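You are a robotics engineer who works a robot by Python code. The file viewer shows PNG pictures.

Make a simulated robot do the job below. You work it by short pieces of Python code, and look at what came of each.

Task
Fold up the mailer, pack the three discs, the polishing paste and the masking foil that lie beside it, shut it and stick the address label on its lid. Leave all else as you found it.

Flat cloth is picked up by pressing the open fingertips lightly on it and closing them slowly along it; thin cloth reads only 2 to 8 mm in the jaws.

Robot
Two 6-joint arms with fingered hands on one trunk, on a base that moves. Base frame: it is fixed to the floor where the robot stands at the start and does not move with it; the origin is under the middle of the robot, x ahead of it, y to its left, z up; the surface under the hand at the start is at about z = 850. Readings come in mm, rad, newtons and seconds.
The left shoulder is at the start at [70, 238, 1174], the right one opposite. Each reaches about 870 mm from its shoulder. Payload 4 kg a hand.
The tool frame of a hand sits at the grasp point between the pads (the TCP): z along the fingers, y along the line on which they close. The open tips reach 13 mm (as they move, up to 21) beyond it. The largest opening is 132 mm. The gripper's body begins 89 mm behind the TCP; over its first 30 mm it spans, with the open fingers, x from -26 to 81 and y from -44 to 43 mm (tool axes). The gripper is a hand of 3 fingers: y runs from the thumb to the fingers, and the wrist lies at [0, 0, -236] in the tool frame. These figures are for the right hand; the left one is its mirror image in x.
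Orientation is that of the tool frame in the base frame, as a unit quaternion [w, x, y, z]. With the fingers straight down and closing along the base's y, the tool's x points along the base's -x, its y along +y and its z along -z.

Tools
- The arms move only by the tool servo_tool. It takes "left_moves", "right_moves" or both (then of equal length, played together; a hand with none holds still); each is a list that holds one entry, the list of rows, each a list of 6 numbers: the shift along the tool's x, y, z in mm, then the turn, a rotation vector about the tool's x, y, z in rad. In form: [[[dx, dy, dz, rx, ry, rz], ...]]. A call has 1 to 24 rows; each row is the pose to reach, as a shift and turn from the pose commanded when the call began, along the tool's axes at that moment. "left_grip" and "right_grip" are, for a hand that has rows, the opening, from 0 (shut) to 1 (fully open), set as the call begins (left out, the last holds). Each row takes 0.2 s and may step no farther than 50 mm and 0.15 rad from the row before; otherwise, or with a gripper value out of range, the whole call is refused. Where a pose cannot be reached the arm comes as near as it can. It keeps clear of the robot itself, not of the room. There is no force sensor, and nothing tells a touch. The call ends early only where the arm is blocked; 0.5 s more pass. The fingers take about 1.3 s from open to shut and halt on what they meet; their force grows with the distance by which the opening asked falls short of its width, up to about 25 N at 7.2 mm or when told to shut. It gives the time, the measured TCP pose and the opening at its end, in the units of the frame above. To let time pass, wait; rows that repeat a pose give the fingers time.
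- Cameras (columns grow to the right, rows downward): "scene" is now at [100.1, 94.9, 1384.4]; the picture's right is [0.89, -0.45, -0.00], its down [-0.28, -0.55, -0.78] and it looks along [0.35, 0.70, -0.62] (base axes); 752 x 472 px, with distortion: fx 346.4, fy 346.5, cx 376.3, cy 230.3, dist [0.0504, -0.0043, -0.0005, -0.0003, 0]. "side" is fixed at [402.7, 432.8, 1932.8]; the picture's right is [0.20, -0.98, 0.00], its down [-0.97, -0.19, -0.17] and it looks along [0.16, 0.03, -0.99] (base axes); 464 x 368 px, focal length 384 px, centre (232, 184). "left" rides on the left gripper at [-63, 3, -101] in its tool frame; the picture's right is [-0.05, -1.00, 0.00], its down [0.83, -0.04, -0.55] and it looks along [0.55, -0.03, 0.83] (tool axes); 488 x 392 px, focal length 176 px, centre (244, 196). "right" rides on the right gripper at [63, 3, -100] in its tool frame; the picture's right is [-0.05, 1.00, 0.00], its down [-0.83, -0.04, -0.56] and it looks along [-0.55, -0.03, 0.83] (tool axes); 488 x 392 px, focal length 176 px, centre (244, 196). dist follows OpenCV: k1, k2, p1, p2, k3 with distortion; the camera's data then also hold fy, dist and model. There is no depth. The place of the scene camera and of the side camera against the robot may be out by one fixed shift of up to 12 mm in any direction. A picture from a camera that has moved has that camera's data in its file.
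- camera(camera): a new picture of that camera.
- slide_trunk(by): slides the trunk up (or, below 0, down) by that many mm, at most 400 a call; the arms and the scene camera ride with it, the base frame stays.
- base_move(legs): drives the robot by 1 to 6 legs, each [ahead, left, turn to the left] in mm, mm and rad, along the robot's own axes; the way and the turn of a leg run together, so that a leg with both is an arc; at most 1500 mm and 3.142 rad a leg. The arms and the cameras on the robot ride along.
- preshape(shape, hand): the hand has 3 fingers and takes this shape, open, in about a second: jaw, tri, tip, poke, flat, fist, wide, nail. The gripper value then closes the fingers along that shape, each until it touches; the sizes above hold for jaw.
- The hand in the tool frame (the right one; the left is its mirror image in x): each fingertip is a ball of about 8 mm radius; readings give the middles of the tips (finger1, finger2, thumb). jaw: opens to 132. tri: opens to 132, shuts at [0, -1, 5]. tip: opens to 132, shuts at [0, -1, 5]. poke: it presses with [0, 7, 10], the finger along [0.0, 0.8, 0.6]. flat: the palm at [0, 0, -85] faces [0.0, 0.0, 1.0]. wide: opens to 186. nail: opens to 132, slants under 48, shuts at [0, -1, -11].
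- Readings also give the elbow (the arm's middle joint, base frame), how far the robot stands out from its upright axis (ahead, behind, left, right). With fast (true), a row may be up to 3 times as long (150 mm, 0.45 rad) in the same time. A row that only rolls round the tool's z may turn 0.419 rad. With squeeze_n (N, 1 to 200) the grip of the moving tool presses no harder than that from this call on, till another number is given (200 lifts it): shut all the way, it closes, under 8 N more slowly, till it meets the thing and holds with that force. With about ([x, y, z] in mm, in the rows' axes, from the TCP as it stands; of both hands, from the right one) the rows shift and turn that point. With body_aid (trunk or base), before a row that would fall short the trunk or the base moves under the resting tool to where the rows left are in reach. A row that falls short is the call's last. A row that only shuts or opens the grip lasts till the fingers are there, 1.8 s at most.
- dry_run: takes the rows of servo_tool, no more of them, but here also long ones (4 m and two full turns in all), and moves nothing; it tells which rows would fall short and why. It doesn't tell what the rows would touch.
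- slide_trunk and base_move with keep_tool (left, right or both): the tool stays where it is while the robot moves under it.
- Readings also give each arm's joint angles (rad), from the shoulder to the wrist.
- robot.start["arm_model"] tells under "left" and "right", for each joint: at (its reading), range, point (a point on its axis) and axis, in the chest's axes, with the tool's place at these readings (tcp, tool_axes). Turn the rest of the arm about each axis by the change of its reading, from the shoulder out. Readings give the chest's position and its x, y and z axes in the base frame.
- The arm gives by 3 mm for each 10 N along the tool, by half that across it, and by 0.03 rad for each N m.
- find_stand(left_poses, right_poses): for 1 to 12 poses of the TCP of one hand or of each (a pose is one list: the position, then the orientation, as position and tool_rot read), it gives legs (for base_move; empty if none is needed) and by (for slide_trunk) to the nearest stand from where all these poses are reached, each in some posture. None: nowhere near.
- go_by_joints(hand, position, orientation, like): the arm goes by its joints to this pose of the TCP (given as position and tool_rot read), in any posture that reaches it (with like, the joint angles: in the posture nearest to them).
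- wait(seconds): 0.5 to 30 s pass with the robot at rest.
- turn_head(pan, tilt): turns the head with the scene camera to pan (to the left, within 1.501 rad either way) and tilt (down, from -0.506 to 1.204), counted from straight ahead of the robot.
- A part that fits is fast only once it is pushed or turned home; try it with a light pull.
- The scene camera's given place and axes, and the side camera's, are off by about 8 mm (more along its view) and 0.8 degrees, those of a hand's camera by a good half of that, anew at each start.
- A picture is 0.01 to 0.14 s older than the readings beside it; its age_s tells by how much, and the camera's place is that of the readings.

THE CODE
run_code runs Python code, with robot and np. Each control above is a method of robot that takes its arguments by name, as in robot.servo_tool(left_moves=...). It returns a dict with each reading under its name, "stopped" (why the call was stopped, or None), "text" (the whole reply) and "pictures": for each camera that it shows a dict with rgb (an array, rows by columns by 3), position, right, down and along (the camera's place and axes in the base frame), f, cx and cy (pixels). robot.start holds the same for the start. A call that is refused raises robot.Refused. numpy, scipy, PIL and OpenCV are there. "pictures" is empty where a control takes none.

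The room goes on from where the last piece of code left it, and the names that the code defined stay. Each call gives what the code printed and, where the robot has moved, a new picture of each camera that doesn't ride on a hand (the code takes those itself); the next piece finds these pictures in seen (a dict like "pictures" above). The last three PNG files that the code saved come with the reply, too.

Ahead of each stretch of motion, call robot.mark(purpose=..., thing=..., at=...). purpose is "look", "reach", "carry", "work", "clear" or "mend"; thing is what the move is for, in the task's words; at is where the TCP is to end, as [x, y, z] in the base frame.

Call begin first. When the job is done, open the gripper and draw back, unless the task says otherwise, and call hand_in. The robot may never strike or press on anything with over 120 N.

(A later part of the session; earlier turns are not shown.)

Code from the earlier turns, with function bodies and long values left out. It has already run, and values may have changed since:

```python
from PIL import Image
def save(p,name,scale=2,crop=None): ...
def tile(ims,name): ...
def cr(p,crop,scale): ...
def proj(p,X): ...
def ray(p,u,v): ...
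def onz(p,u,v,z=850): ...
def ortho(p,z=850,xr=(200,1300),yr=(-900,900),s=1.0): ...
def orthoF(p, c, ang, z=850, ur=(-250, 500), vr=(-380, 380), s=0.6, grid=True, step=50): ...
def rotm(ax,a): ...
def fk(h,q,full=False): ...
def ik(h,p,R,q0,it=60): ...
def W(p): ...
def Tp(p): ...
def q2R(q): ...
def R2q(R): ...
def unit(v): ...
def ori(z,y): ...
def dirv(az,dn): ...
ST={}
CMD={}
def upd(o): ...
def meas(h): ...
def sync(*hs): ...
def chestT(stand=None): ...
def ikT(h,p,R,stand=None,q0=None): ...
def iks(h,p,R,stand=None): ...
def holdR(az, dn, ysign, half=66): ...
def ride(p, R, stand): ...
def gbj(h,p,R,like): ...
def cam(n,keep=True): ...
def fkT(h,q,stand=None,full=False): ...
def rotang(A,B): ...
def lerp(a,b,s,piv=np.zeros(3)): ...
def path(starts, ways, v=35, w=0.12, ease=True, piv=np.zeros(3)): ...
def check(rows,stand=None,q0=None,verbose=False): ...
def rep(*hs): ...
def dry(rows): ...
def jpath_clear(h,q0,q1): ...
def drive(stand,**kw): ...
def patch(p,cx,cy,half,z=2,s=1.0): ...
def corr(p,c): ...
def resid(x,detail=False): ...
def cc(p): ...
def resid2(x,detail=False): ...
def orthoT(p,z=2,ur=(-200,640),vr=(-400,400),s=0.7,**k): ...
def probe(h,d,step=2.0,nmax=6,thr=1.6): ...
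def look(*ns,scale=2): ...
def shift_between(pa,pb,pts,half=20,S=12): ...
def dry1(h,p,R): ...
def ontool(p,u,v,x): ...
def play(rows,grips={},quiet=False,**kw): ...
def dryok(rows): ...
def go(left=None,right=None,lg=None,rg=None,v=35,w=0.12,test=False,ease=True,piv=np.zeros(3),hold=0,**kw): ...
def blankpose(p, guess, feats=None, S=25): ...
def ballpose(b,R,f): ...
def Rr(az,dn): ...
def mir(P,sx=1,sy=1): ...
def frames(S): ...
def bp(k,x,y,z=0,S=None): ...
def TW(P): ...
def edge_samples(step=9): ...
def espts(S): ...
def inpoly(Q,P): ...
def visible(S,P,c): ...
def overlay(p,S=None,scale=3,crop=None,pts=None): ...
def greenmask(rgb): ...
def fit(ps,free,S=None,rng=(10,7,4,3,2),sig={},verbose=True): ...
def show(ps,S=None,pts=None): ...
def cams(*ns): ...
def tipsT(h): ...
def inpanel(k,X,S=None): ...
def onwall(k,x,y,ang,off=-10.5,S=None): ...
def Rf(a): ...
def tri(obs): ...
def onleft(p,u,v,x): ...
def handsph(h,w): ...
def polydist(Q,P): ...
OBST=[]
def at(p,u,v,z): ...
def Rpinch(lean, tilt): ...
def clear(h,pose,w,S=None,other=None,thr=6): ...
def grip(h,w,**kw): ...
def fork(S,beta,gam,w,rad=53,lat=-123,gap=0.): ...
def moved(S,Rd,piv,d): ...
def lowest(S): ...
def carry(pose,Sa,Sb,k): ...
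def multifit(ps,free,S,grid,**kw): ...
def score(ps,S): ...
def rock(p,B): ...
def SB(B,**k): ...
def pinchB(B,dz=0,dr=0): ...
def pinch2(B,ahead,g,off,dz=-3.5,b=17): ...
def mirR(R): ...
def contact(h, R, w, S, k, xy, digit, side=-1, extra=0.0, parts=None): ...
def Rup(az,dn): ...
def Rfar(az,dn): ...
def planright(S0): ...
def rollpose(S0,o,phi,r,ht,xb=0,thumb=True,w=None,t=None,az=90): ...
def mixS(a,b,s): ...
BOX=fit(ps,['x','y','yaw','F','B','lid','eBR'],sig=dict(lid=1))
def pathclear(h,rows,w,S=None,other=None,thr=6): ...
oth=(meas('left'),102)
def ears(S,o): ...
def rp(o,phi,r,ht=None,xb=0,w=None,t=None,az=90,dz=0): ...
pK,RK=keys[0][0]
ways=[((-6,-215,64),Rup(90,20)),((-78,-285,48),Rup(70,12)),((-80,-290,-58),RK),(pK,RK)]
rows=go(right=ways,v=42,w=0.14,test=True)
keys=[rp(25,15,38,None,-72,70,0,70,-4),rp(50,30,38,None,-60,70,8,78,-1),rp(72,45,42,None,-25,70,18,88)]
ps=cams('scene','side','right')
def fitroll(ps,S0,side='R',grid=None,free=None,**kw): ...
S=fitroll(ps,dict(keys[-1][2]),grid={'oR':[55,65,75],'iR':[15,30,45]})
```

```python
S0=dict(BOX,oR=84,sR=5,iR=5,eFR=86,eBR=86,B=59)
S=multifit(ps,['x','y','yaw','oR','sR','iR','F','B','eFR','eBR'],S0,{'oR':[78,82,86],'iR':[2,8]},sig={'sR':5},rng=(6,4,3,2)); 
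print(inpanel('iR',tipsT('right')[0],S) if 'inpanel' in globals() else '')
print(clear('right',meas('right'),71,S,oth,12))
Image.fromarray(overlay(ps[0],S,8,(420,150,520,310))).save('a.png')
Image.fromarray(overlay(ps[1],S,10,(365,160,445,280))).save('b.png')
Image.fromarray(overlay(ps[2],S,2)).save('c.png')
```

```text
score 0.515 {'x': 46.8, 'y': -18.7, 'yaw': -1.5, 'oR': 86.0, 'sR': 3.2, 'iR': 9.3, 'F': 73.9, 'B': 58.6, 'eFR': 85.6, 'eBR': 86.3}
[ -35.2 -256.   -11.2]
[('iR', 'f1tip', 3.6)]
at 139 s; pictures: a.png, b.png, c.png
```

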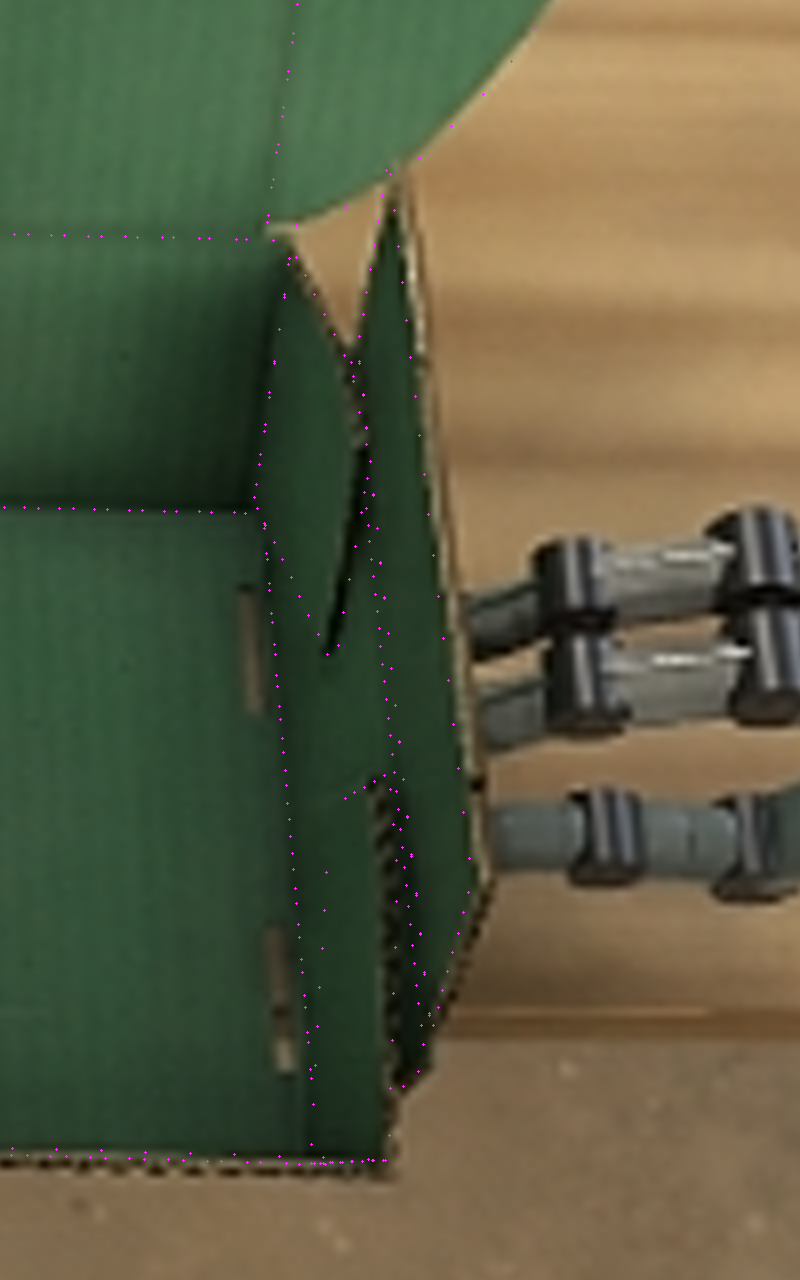

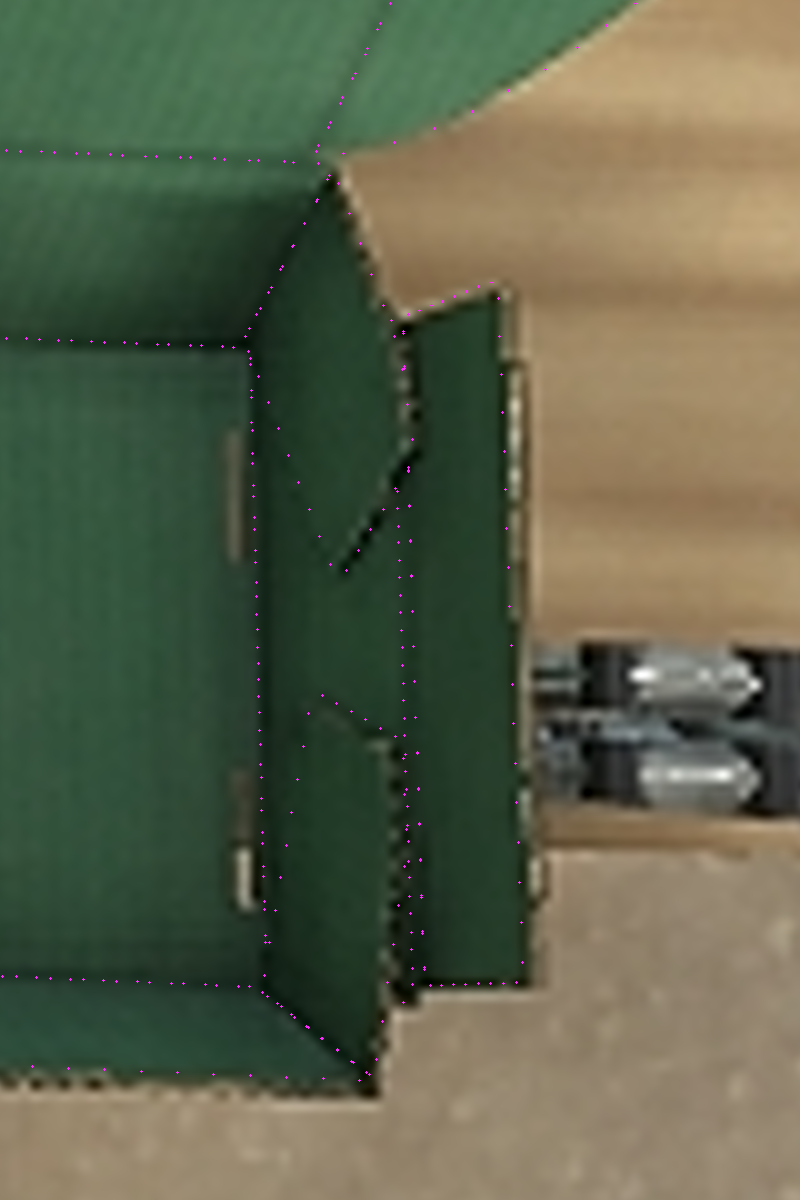

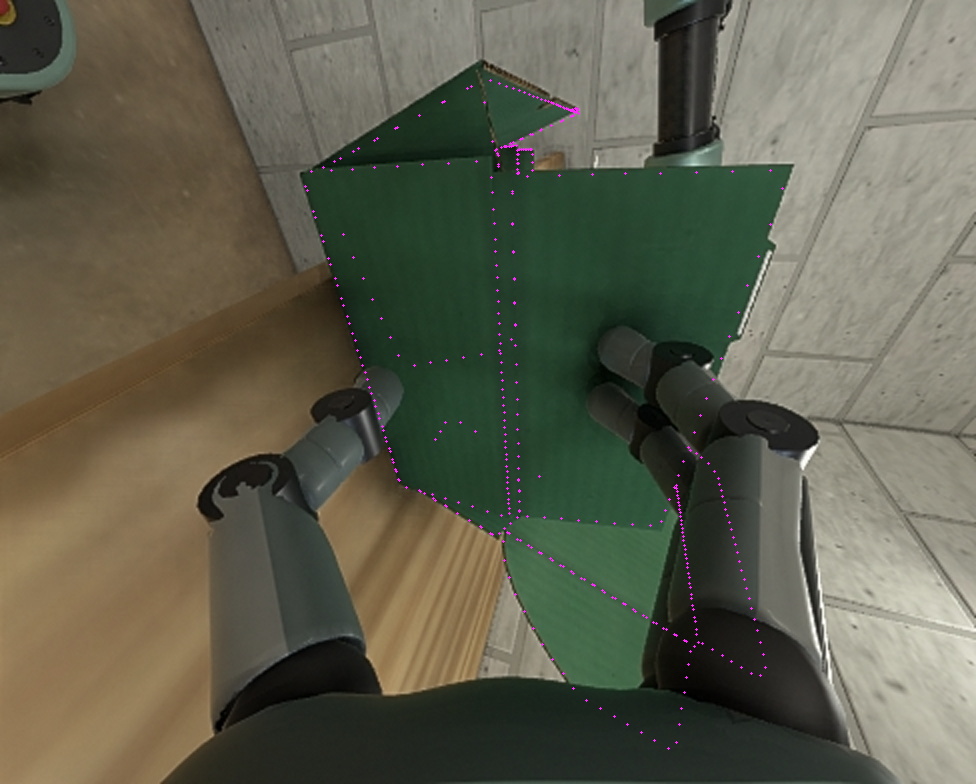

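```python
BOX.update({k:S[k] for k in('x','y','yaw','F','B','oR','sR','iR','eFR','eBR')})
from scipy.optimize import brentq
def rpw(o,phi,r,w,xb=0,gap=1.5,S0=None):
    S=dict(S0 or BOX,oR=o,sR=phi/2,iR=phi/2); f=bp('iR',xb,-217.5-r,-9.5,S)
    g=lambda ht:np.linalg.norm(f-bp('oR',xb,-133-ht,-9.5-gap,S))-17-w
    ht=brentq(g,0,min(75,f[2]-2)) if g(0)*g(min(75,f[2]-2))<0 else 75
    th=bp('oR',xb,-133-ht,-9.5-gap,S); y=unit(f-th); xax=-frames(S)['base'][1][:,0]; R=np.stack([xax,y,np.cross(xax,y)],1)
    return (f-R@np.array([0,w/2+8.2,4.5]),R),w,S,ht
keys=[rpw(86,14,58,70,-12,8),rpw(88,30,62,70,-5,4),rpw(89,50,60,70,0),rpw(90,70,56,70,0),rpw(90,90,53,70,0)]
q=np.array(ST['right_joint angles'])
for (p,R),w,S_,ht in keys:
    q,e=ikT('right',p,R,None,q)
    print((S_['oR'],S_['iR']*2),p.round(0),'dn',np.degrees(np.arcsin(-R[2,2])).round(0),'ht',round(ht),q.round(2),round(e,1),clear('right',(p,R),w,S_,oth))
```

```text
(86, 14.0) [  31. -169.  103.] dn 11.0 ht 59 [-0.05  0.47  0.    1.56  1.84 -1.54 -1.62] 0.0 [('iR', 'f2tip', -0.0)]
(88, 30.0) [  38. -154.  108.] dn 24.0 ht 64 [-0.03  0.45  0.    1.74  1.59 -1.53 -1.42] 0.2 [('oR', 'thtip', 3.8), ('iR', 'f1tip', 0.0)]
(89, 50.0) [  44. -141.  100.] dn 37.0 ht 61 [ 0.01  0.35  0.    1.86  1.28 -1.65 -1.27] 0.0 [('oR', 'thtip', 1.2), ('iR', 'f1tip', 0.0)]
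(90, 70.0) [  44. -133.   87.] dn 47.0 ht 53 [ 0.04  0.22  0.    1.93  0.99 -1.79 -1.23] 0.2 [('oR', 'thtip', 1.1), ('iR', 'f1tip', 0.0)]
(90, 90.0) [  44. -131.   71.] dn 52.0 ht 39 [ 0.04  0.14  0.    1.92  0.84 -1.83 -1.27] 0.0 [('eFR', 'thtip', 4.0), ('oR', 'thtip', 1.1), ('iR', 'f1tip', 0.0)]
at 139 s; pictures: none, as the robot has not moved
```

```python
robot.mark(purpose='work',thing='mailer: right inner panel',at=W(keys[2][0][0]).tolist())
go(right=[k[0] for k in keys[:3]],v=16,w=0.09); rep('left')
ps=cams('scene','side','right','left')
S=multifit(ps[:3],['x','y','yaw','oR','sR','iR','F','B','eFR','eBR'],dict(keys[2][2],eFR=95,eBR=100),{'oR':[88,96,104],'iR':[5,25]},sig={'sR':8},rng=(8,6,4,3,2)); 
Image.fromarray(overlay(ps[0],S,6,(380,130,540,310))).save('a.png')
Image.fromarray(overlay(ps[1],S,8,(335,150,455,280))).save('b.png')
Image.fromarray(np.hstack([overlay(ps[2],S,2),overlay(ps[3],S,2)])).save('c.png')
```

```text
right: t=140.8 at [  46.7 -141.1  101.7] dev [ 3.1 -0.2  1.3] rot [ 0.5 -0.2  0.2] w=70.1
 left: t=140.8 at [52.9 34.7 19.8] dev [-1.2 -2.   5.3] rot [-0.4  0.9  0.2] w=103.2
score 0.476 {'x': 47.0, 'y': -19.9, 'yaw': -1.1, 'oR': 98.4, 'sR': 12.1, 'iR': 18.7, 'F': 73.0, 'B': 58.8, 'eFR': 100.9, 'eBR': 103.7}
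at 141 s; pictures: scene, side, a.png, b.png, c.png
```

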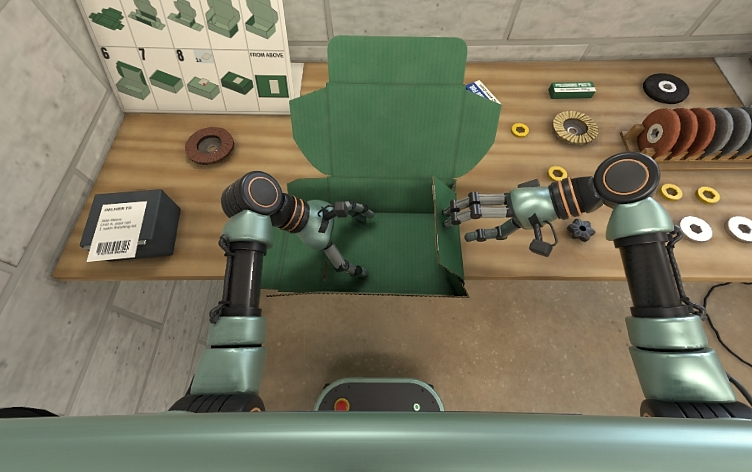

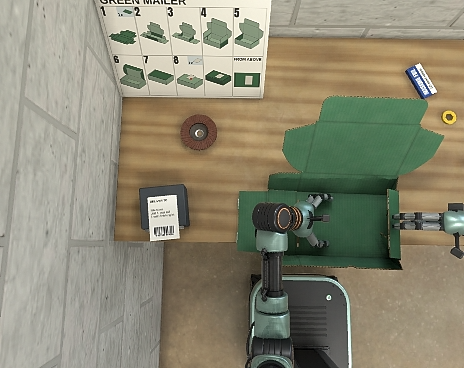

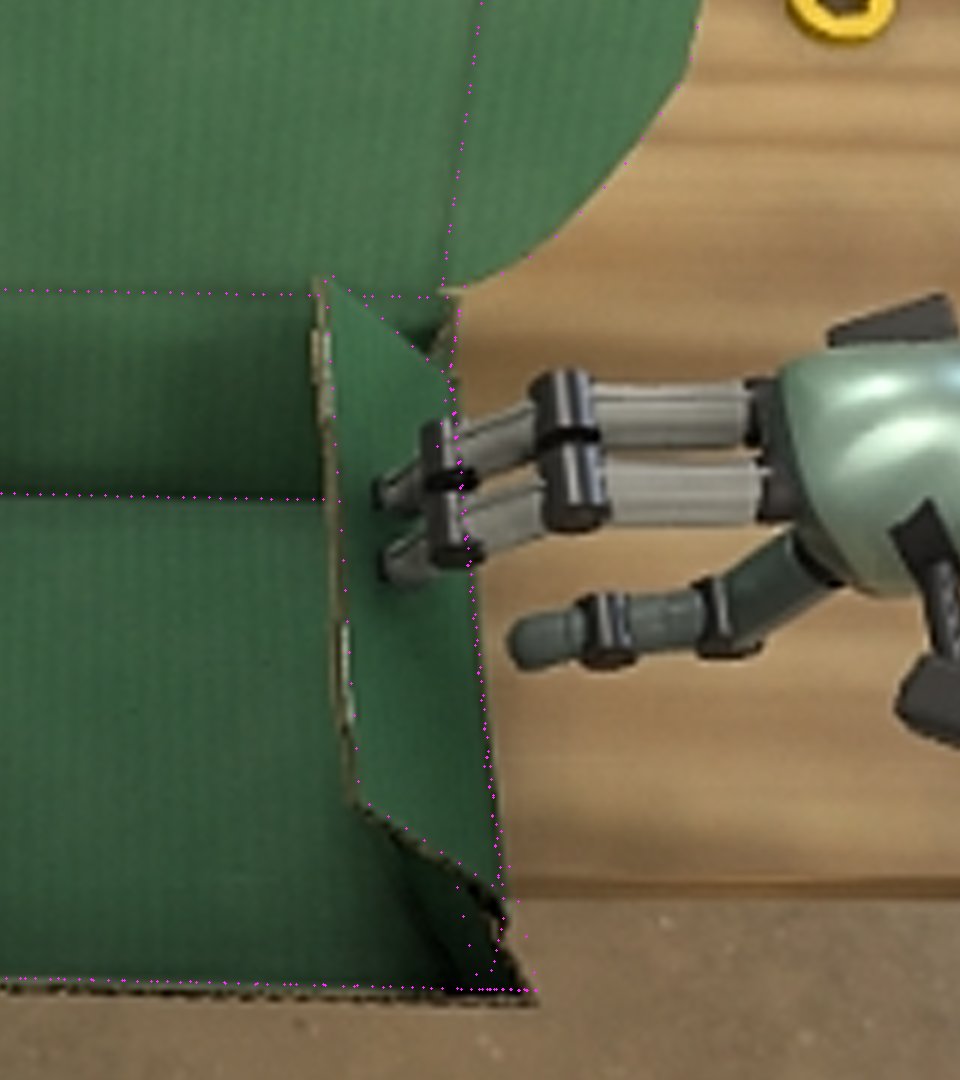

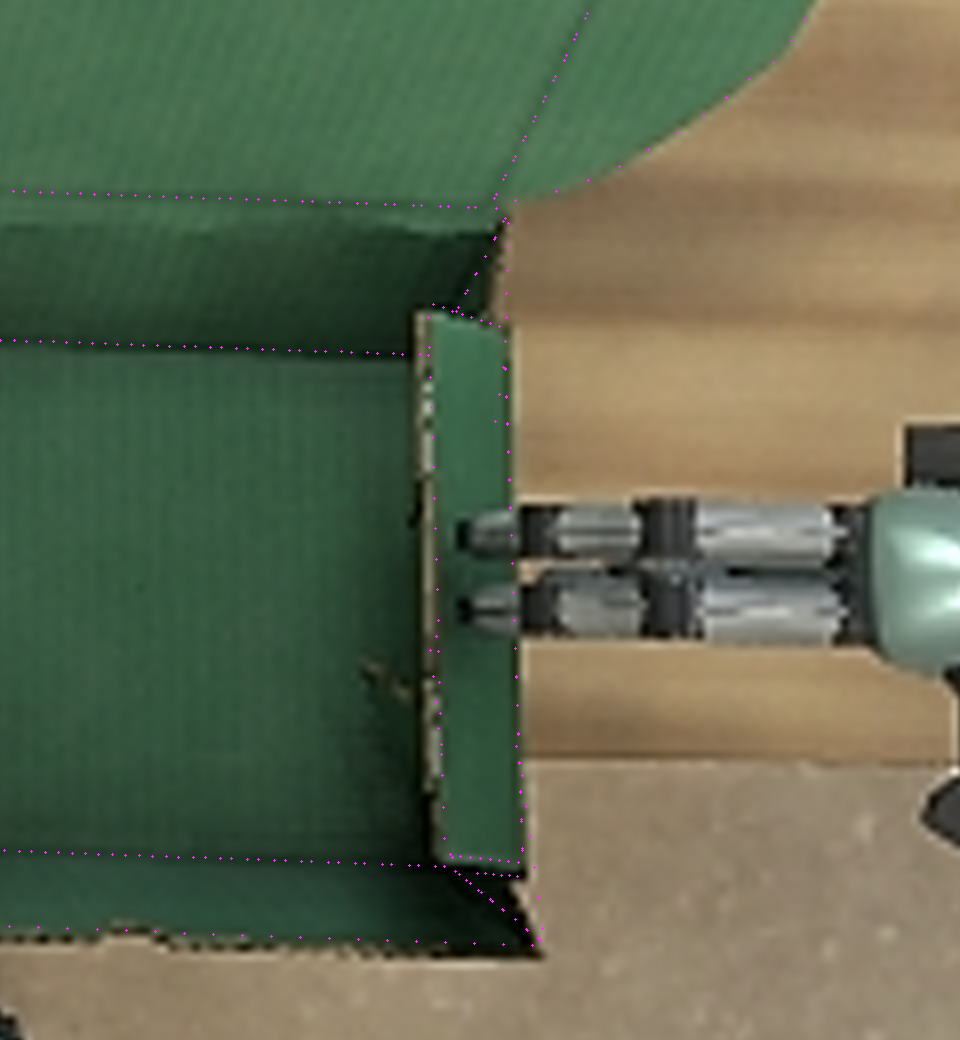

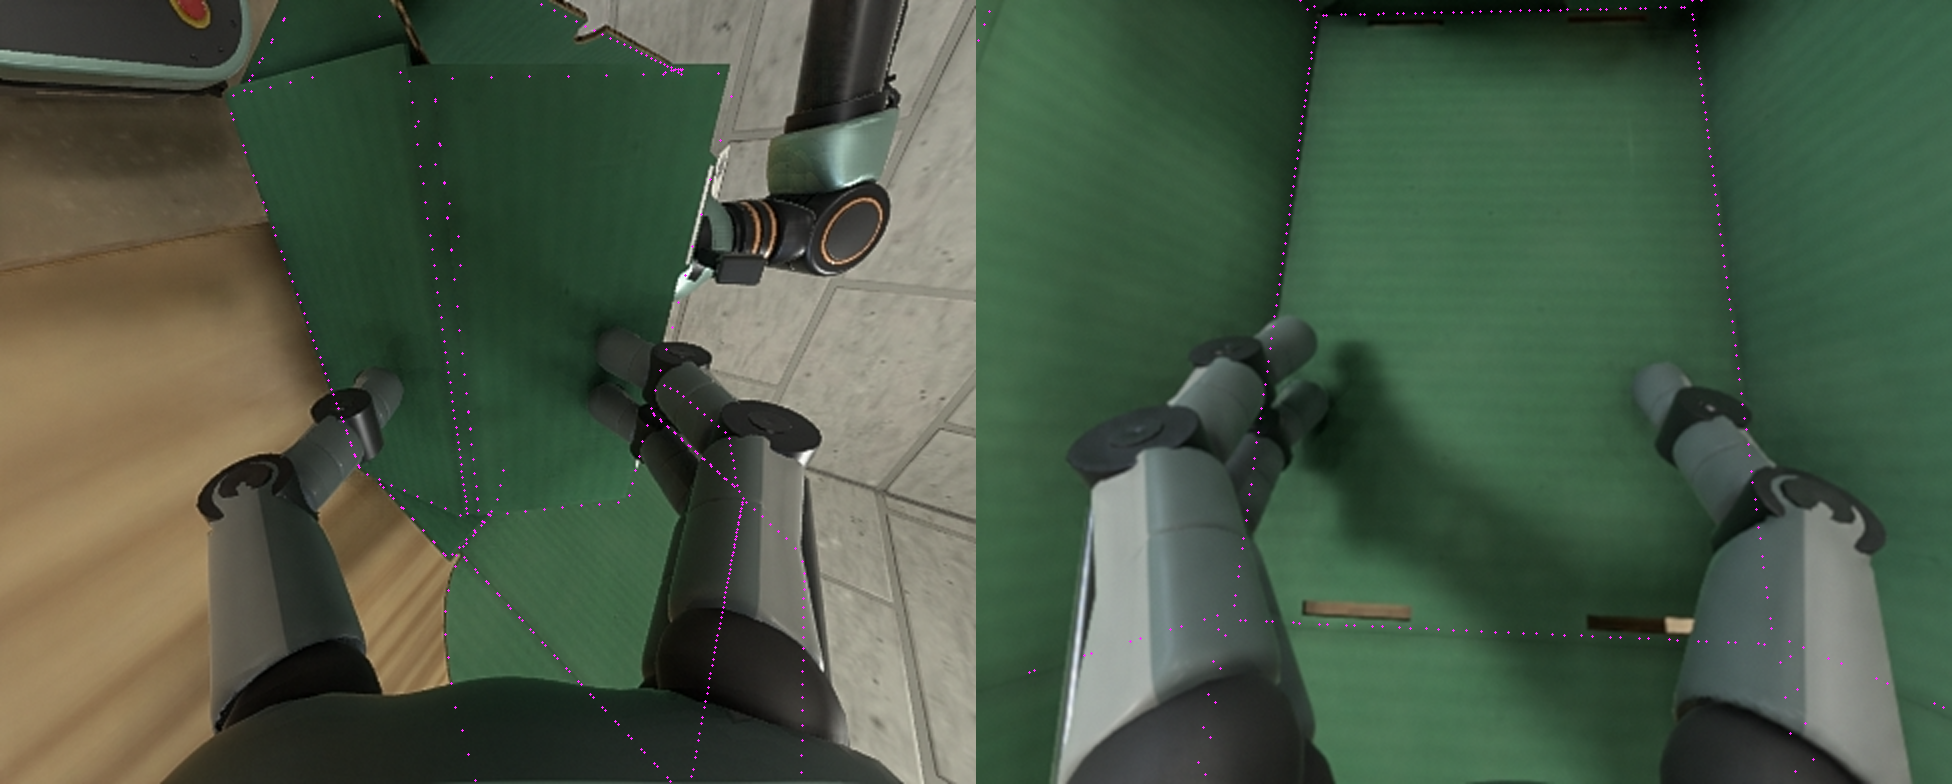

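```python
def gam(rgb,g=0.55): return (255*(rgb/255.)**g).astype(np.uint8)
def zoom(p,box,k,g=0.55): 
    x0,y0,x1,y1=box; return np.array(Image.fromarray(gam(p['rgb'][y0:y1,x0:x1],g)).resize(((x1-x0)*k,(y1-y0)*k),Image.BICUBIC))
S2=multifit(ps,['x','y','yaw','oR','sR','iR','F','B','eFR','eBR'],dict(S),{'eFR':[115,130],'eBR':[115,130]},sig={'sR':8},rng=(5,4,3,2)); 
Image.fromarray(np.hstack([zoom(ps[0],(400,160,500,310),6),overlay(ps[0],S2,6,(400,160,500,310))])).save('a.png')
Image.fromarray(np.hstack([zoom(ps[1],(350,160,420,280),8),overlay(ps[1],S2,8,(350,160,420,280))])).save('b.png')
Image.fromarray(np.vstack([zoom(ps[2],(90,0,390,100),4),zoom(ps[3],(120,0,420,100),4)])).save('c.png')
```

```text
score 0.469 {'x': 46.2, 'y': -19.9, 'yaw': -1.2, 'oR': 98.5, 'sR': 11.2, 'iR': 19.7, 'F': 73.5, 'B': 58.5, 'eFR': 123.1, 'eBR': 112.8}
at 141 s; pictures: a.png, b.png, c.png
```

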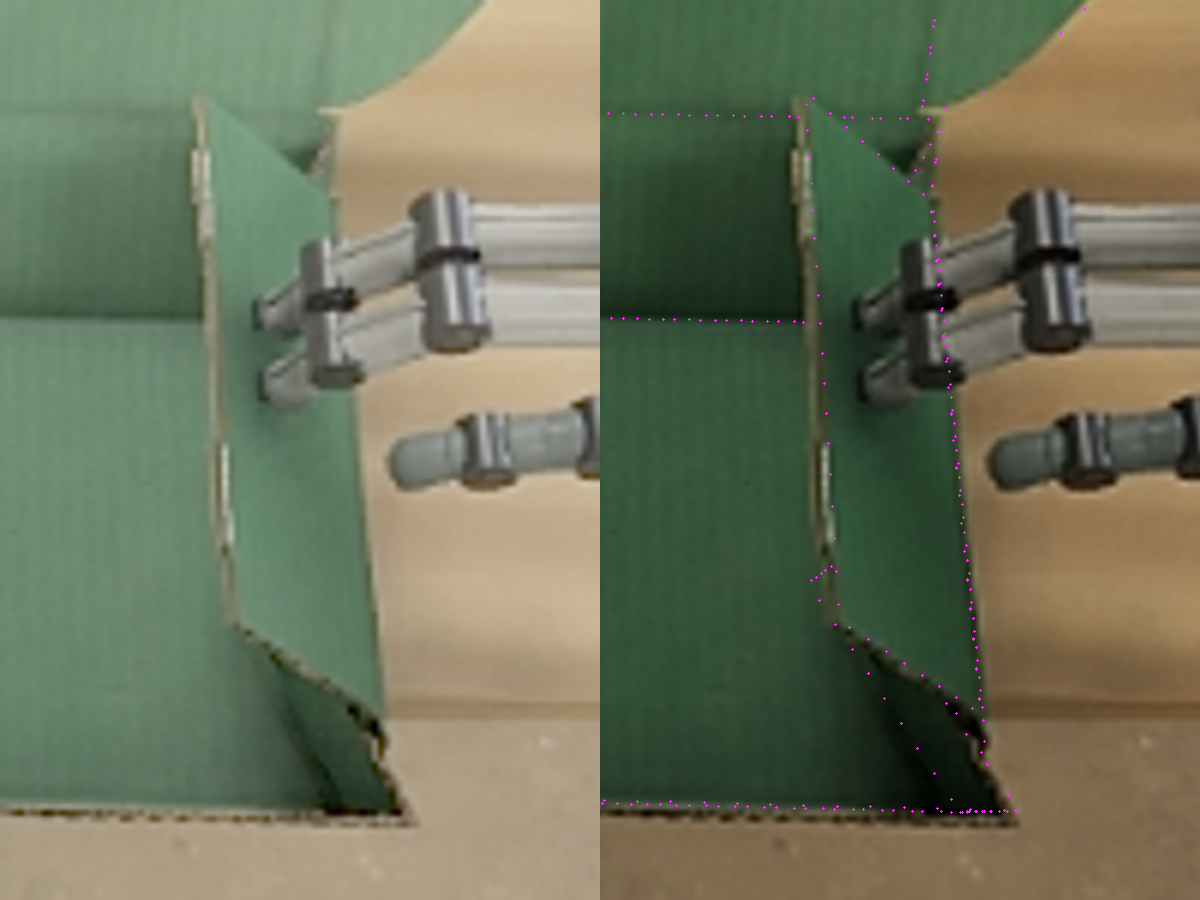

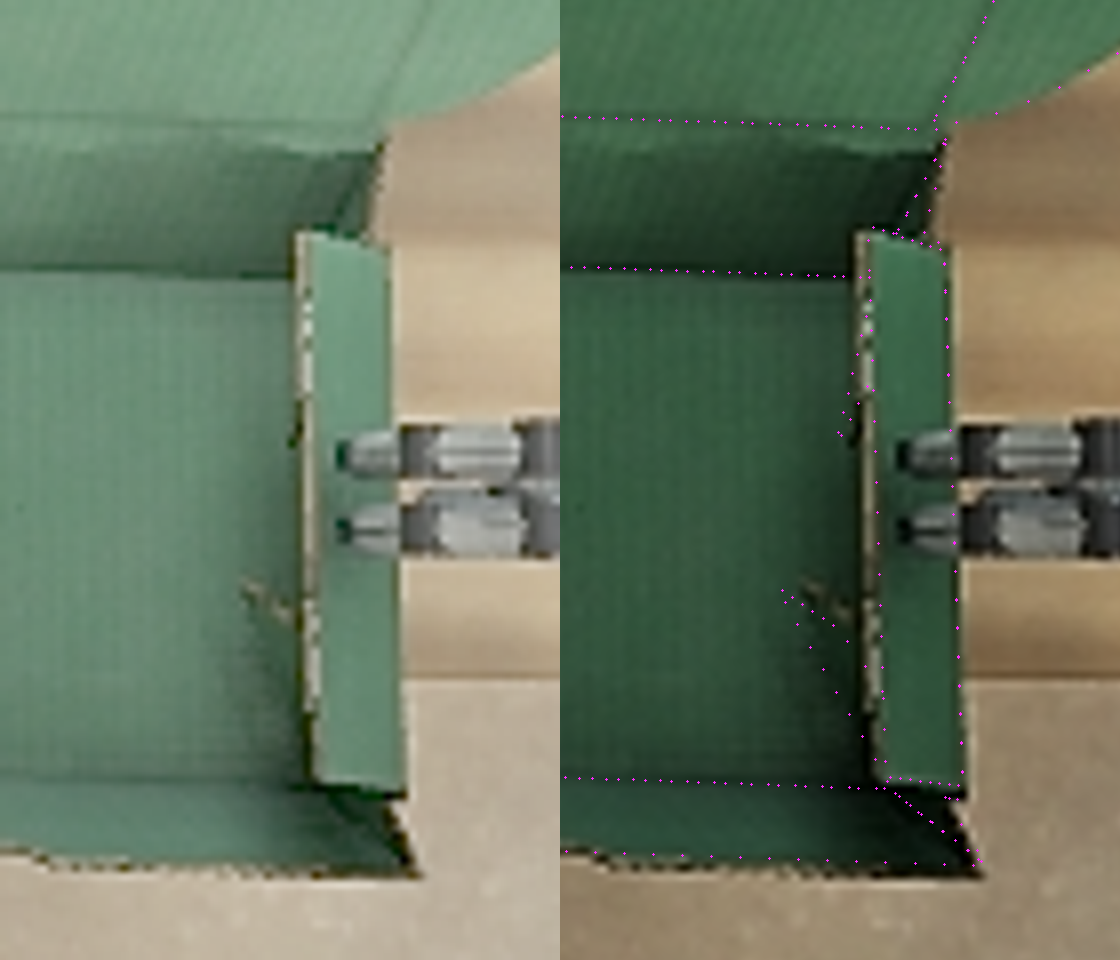

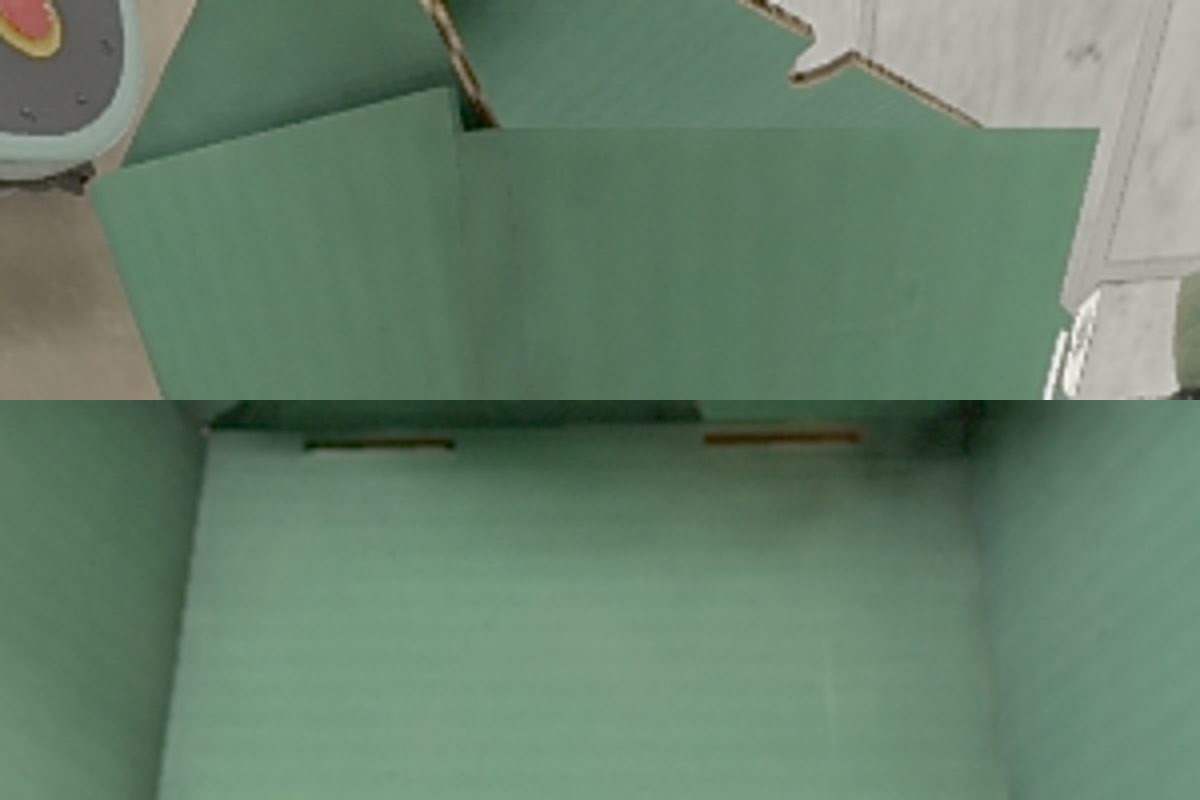

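```python
def mirS(S):
    T=dict(S); T['y']=-S['y']; T['yaw']=-S['yaw']; T['roll']=-S['roll']
    for k in S:
        if k.endswith('L'): T[k],T[k[:-1]+'R']=S[k[:-1]+'R'],S[k]
    return T
def mirP(pose): return (np.array(pose[0])*[1,-1,1],mirR(pose[1]))
BOX.update(x=46.8,y=-19.2,yaw=-1.3,F=73.5,B=59,oR=52,sR=5,iR=5,eFR=73,eBR=70,eBL=0,eFL=-8)
print(OBST)
RHr,zc=holdR(90+BOX['yaw'],46,-1,58); print(RHr.round(2),zc, RHr[:,0])
RHr2=mirR(CMD['left'][1]); print(RHr2.round(2))
ph=bp('base',7,-22); ph[2]=20.6
print(clear('right',(ph,RHr2),102,BOX,oth,15))
q,e=ikT('right',ph,RHr2,None,np.array(ST['right_joint angles'])); print(q.round(2),e)
# left ear plan (mirrored)
A,Bf=planright(mirS(BOX)); AL=[(mirP(a),w,mirS(s)) for a,w,s in A]; BL=[(mirP(a),w,mirS(s)) for a,w,s in Bf]
q=np.array(ST['left_joint angles'])
for (p,R),w,S_ in AL+BL:
    q,e=ikT('left',p,R,None,q); print(S_['eBL'],S_['eFL'],p.round(0),q.round(2),round(e,1),clear('left',(p,R),w,S_,((ph,RHr2),102)))
```

```text
[('knob', np.float64(85.0), np.float64(-401.0), 28, 28), ('y1', np.float64(234.0), np.float64(-396.0), 22, 16), ('y2', np.float64(362.0), np.float64(-336.0), 22, 16), ('y3', np.float64(135.0), np.float64(-521.0), 22, 16), ('washer', np.float64(69.0), np.float64(-496.0), 18, 12), ('red', np.float64(303.0), np.float64(390.0), 52, 26), ('tan', np.float64(358.0), np.float64(-459.0), 52, 28), ('black', np.float64(491.0), np.float64(-716.0), 52, 18), ('foil', np.float64(467.0), np.float64(-257.0), 55, 26), ('paste', np.float64(480.0), np.float64(-475.0), 55, 36), ('rack0', np.float64(289.0), np.float64(-610.0), 60, 115), ('printer', np.float64(102.0), np.float64(477.0), 80, 78)]
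[[-0.04  1.    0.07]
 [ 0.72 -0.02  0.69]
 [ 0.69  0.08 -0.72]] 15.421489222449557 [-0.03726931  0.72037076  0.69258716]
[[-0.08  1.    0.03]
 [ 0.72  0.03  0.7 ]
 [ 0.69  0.08 -0.72]]
[('base', 'thtip', 1.6), ('iR', 'wrist', 7.1), ('table', 'thtip', 4.0)]
[ 0.01 -0.12  0.    1.73  0.65 -1.68  0.03] 0.0034528271378432775
5 -8 [136. 176.  32.] [ 0.42  0.31  0.    0.88  1.47 -1.69 -0.3 ] 0.0 [('eBL', 'f1tip', -0.1), ('printer', 'wrist', -18.3)]
30 -8 [113. 176.  46.] [ 0.3   0.34  0.    1.09  1.52 -1.68 -0.21] 0.1 [('eBL', 'f1tip', -0.1), ('printer', 'wrist', -6.2)]
60 -8 [ 88. 157.  61.] [ 0.16  0.35  0.    1.33  1.57 -1.61 -0.08] 0.1 [('eBL', 'f1tip', -0.4)]
90 -8 [ 73. 124.  69.] [ 0.04  0.31  0.    1.52  1.53 -1.5   0.02] 0.1 [('eBL', 'f1tip', -0.1)]
115 -8 [74. 92. 69.] [-0.01  0.23  0.    1.61  1.45 -1.43  0.08] 0.0 [('eBL', 'f1tip', -0.5)]
137 -8 [83. 68. 63.] [-0.03  0.15  0.    1.63  1.36 -1.36  0.11] 0.0 [('eBL', 'f2tip', -0.4)]
76 -8 [-84. 177.  36.] [-0.63  0.65  0.    1.86  1.94 -1.01 -1.81] 0.0 [('eFL', 'f21', -0.5)]
76 25 [-42. 183.  48.] [-0.46  0.63  0.    1.8   1.89 -1.13 -1.72] 0.1 [('eFL', 'f2tip', -0.4)]
76 60 [ -5. 161.  59.] [-0.24  0.5   0.    1.71  1.73 -1.35 -1.62] 0.1 [('eFL', 'f2tip', -0.0)]
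76 90 [ 10. 126.  63.] [-0.09  0.35  0.    1.64  1.57 -1.56 -1.59] 0.1 [('eFL', 'f1tip', -0.5)]
76 115 [ 10. 101.  63.] [-0.01  0.26  0.    1.59  1.48 -1.69 -1.61] 0.0 [('eFL', 'f1tip', -0.3)]
76 137 [ 2. 80. 61.] [ 0.01  0.18  0.    1.57  1.4  -1.76 -1.63] 0.0 [('eFL', 'f1tip', -0.0)]
at 141 s; pictures: none, as the robot has not moved
```

```python
ways=[((42,-185,104),Rup(89,28)),((42,-250,122),Rup(89,28)),((44,-285,185),lerp((np.zeros(3),Rup(89,32)),(np.zeros(3),RHr2),0.35)[1])]
rows=go(right=ways,v=32,w=0.14,test=True)
pathclear('right',rows['right'],70,dict(BOX,oR=52,iR=8,sR=5),oth)
robot.mark(purpose='clear',thing='mailer: right side flap',at=W(ways[-1][0]).tolist())
go(right=ways,v=32,w=0.14)
ps=cams('scene','side','right')
S=multifit(ps,['x','y','yaw','oR','sR','iR','F','B','eFR','eBR'],dict(BOX),{'oR':[45,55,65],'iR':[2,10]},sig={'sR':8},rng=(8,6,4,3,2)); show(ps,S)
```

```text
check right: n=9 err=0.2 margin=0.41 jump=0.21 end=[-0.06, 1.04, 0.0, 1.82, 1.94, -1.38, -0.85]
0 [  43. -155.  102.] [('oR', 'th1', -3.7), ('sR', 'th1', -7.1), ('iR', 'th1', -10.4)]
1 [  42. -185.  104.] [('oR', 'thtip', -8.5), ('sR', 'thtip', -9.1), ('iR', 'th0', -4.0)]
 right: t=143.1 at [  45.1 -284.7  185.2] dev [1.1 0.3 0.2] rot [0.3 0.1 0. ] w=69.4
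score 0.545 {'x': 46.6, 'y': -18.4, 'yaw': -1.4, 'oR': 37.3, 'sR': 17.7, 'iR': 4.6, 'F': 72.7, 'B': 58.4, 'eFR': 74.3, 'eBR': 70.3}
at 143 s; pictures: scene, side, a.png, b.png, c.png
```

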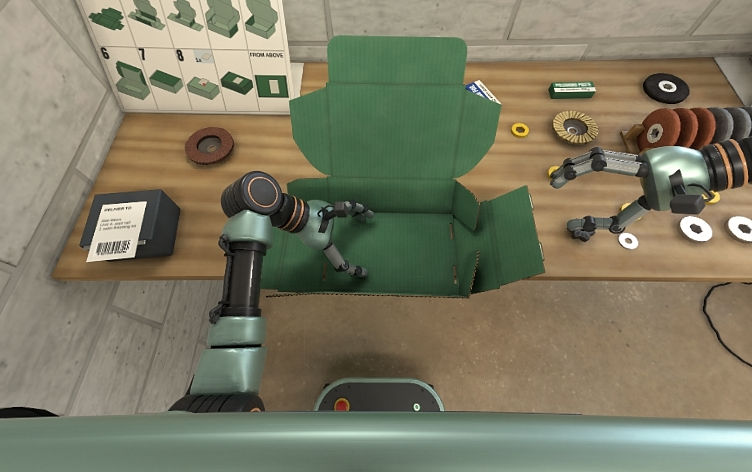

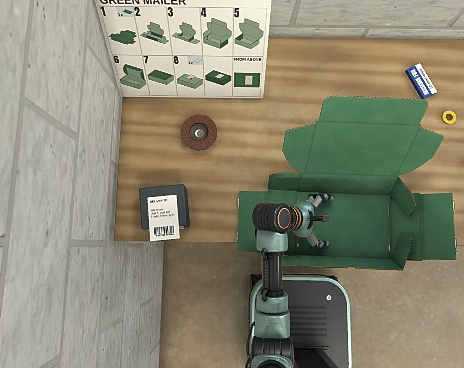

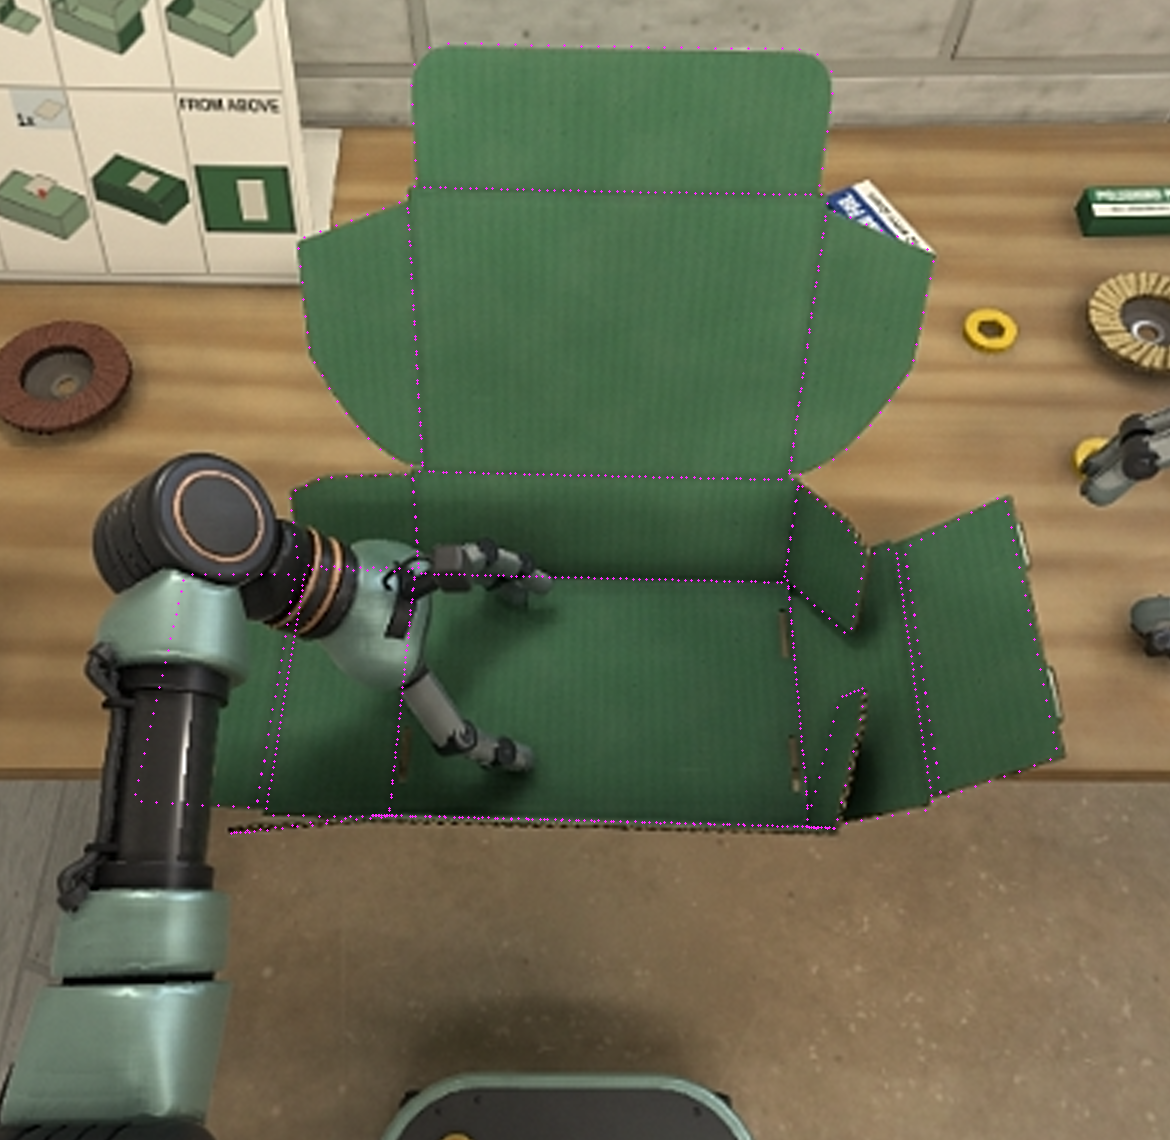

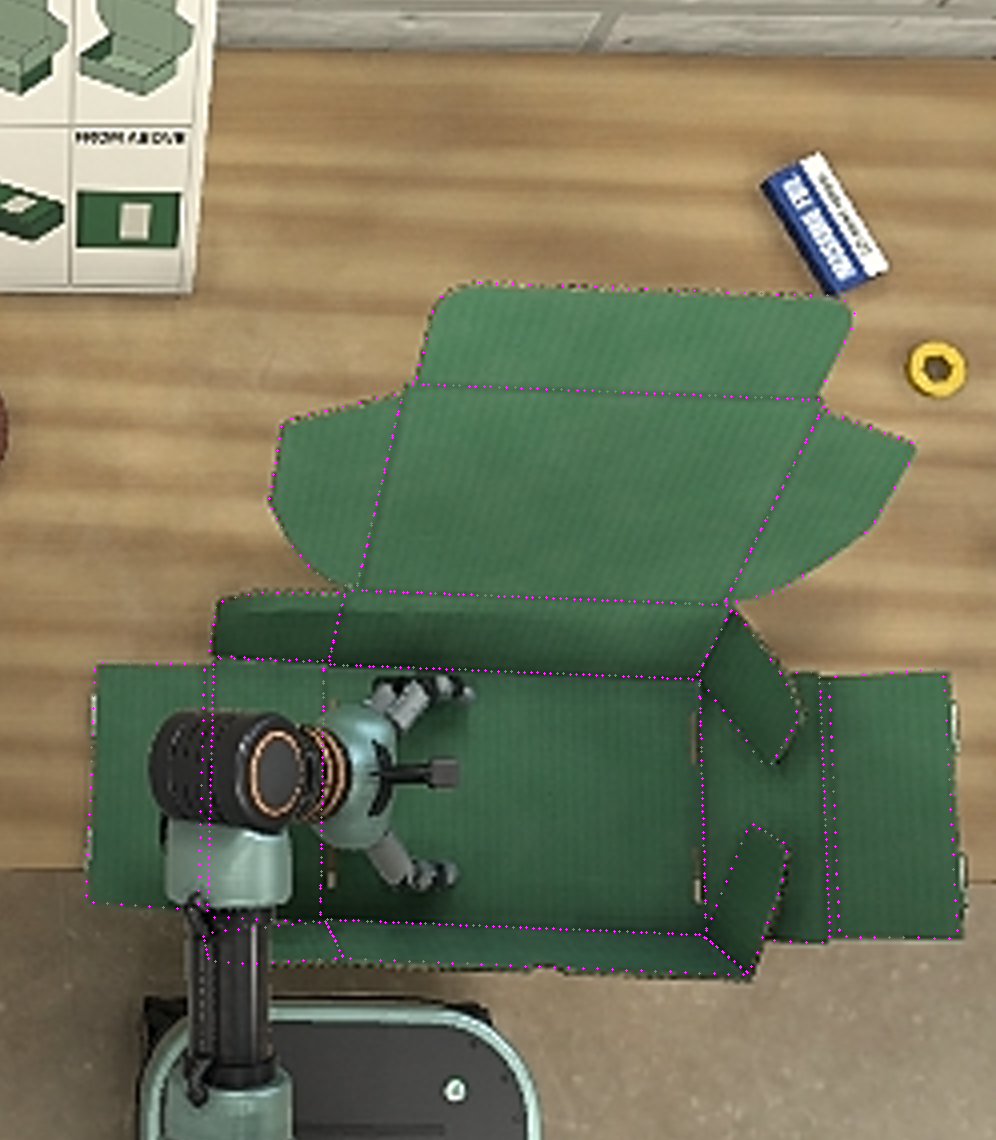

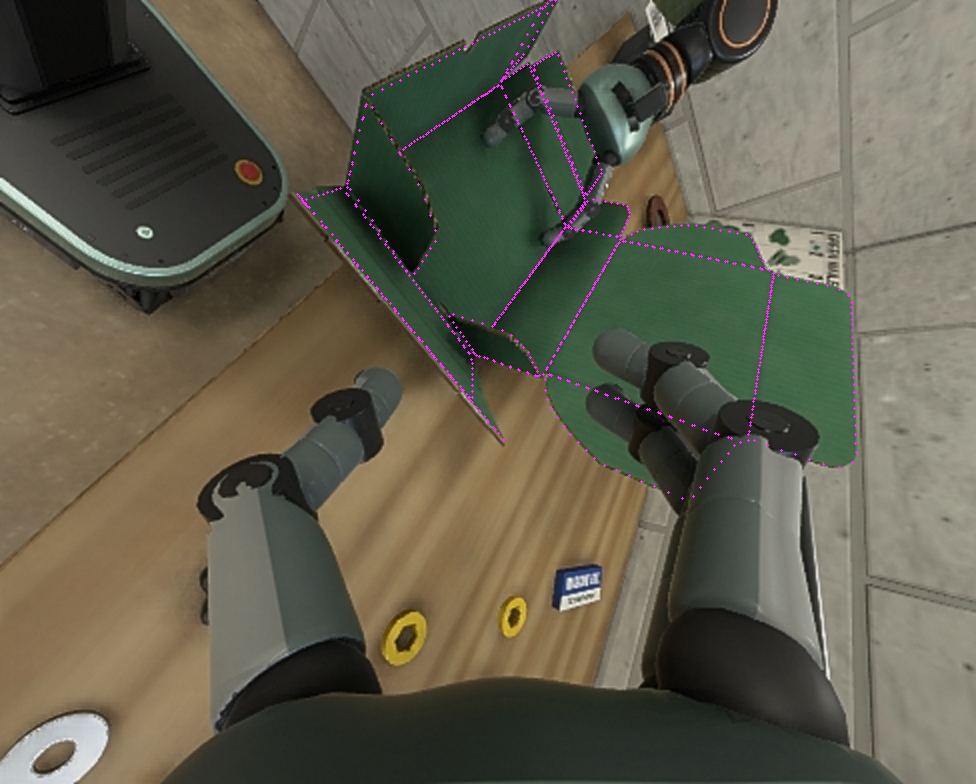

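```python
BOX.update({k:S[k] for k in('oR','F','B','eFR','eBR')}); BOX.update(x=46.7,y=-18.8,yaw=-1.35,sR=11,iR=11)
def planears(S0,dns=(32,28,24,20,20,20)):
    M=mirS(S0); ya=M['yaw']; A=[];Bf=[]
    for (e,az),dn in zip(((3,88),(30,88),(60,88),(90,84),(115,80),(137,76)),dns):
        S=dict(M,eBR=e); A.append((mirP(contact('right',Rfar(az+ya,dn),50,S,'eBR',(89+40,-192),'f')),50,mirS(S)))
    for e,az in((-8,72),(25,75),(60,82),(90,90),(115,96),(137,100)):
        S=dict(M,eBR=70,eFR=e); Bf.append((mirP(contact('right',Rup(az+ya,22),0,S,'eFR',(-89-44,-194),'c')),0,mirS(S)))
    return A,Bf
AL,BL=planears(dict(BOX,B=61))
RHr=rotm([0,0,1],np.radians(-1.35*2))@RHr2
ph=bp('base',7,-22); ph[2]=20.6
for (p,R),w,S_ in AL: print(p.round(0),clear('left',(p,R),w,S_,((ph,RHr),102)))
pL,RL=AL[0][0]; RL0=CMD['left'][1]
wl=[((54,42,36),RL0),((60,170,85),lerp((pL,RL0),(pL,RL),0.6)[1]),((95,245,62),RL),(pL+[8,52,8],RL),(pL+[9,0,-2],RL)]
wr=[((46,-255,185),lerp(CMD['right'],(ph,RHr),0.35)[1]),((50,-170,160),lerp(CMD['right'],(ph,RHr),0.9)[1]),((52,-85,95),RHr),(ph+[0,-8,22],RHr),(ph+[0,0,-6],RHr)]
rows=go(left=wl,right=wr,v=40,w=0.14,test=True)
n=len(rows['left'])
for i in range(n):
    print(i,rows['left'][i][0].round(0),clear('left',rows['left'][i],max(50,102-8*i),BOX,(rows['right'][i],102)),'|',rows['right'][i][0].round(0),clear('right',rows['right'][i],102,BOX))
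```

```text
[136. 174.  34.] [('eBL', 'f11', -0.4)]
[112. 174.  47.] [('eBL', 'f1tip', -0.1)]
[ 86. 158.  61.] [('eBL', 'f1tip', -0.3)]
[ 71. 125.  68.] [('eBL', 'f1tip', -0.1)]
[71. 93. 68.] [('eBL', 'f1tip', -0.1)]
[81. 68. 62.] [('eBL', 'f2tip', -0.1)]
 check left: n=14 err=0.1 margin=0.30 jump=0.16 end=[0.36, 0.3, 0.0, 1.12, 1.28, -1.63, -0.12]
 check right: n=14 err=0.2 margin=0.21 jump=0.19 end=[-0.01, -0.13, 0.0, 1.74, 0.64, -1.64, 0.05]
0 [54. 38. 18.] [('base', 'thtip', -0.5), ('table', 'thtip', 1.9)] | [  44. -279.  185.] []
1 [54. 40. 26.] [] | [  45. -268.  185.] []
2 [54. 42. 34.] [] | [  46. -257.  185.] []
3 [55. 66. 45.] [] | [  47. -239.  180.] []
4 [57. 96. 57.] [] | [  48. -219.  174.] []
5 [ 58. 126.  68.] [] | [  49. -199.  169.] []
6 [ 59. 156.  80.] [] | [  50. -179.  163.] []
7 [ 67. 184.  81.] [] | [  50. -154.  148.] []
8 [ 79. 210.  73.] [] | [  51. -125.  125.] []
9 [ 91. 236.  65.] [] | [ 52. -95. 103.] []
10 [114. 238.  54.] [] | [ 52. -71.  75.] []
11 [142. 227.  42.] [] | [ 53. -50.  45.] []
12 [145. 193.  35.] [('eBL', 'f10', 0.4)] | [ 53. -44.  24.] [('base', 'thtip', 5.4)]
13 [145. 174.  32.] [('eBL', 'f11', 1.6)] | [ 53. -41.  15.] [('base', 'thtip', -4.4), ('table', 'thtip', -2.0)]
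at 143 s; pictures: scene, side
```

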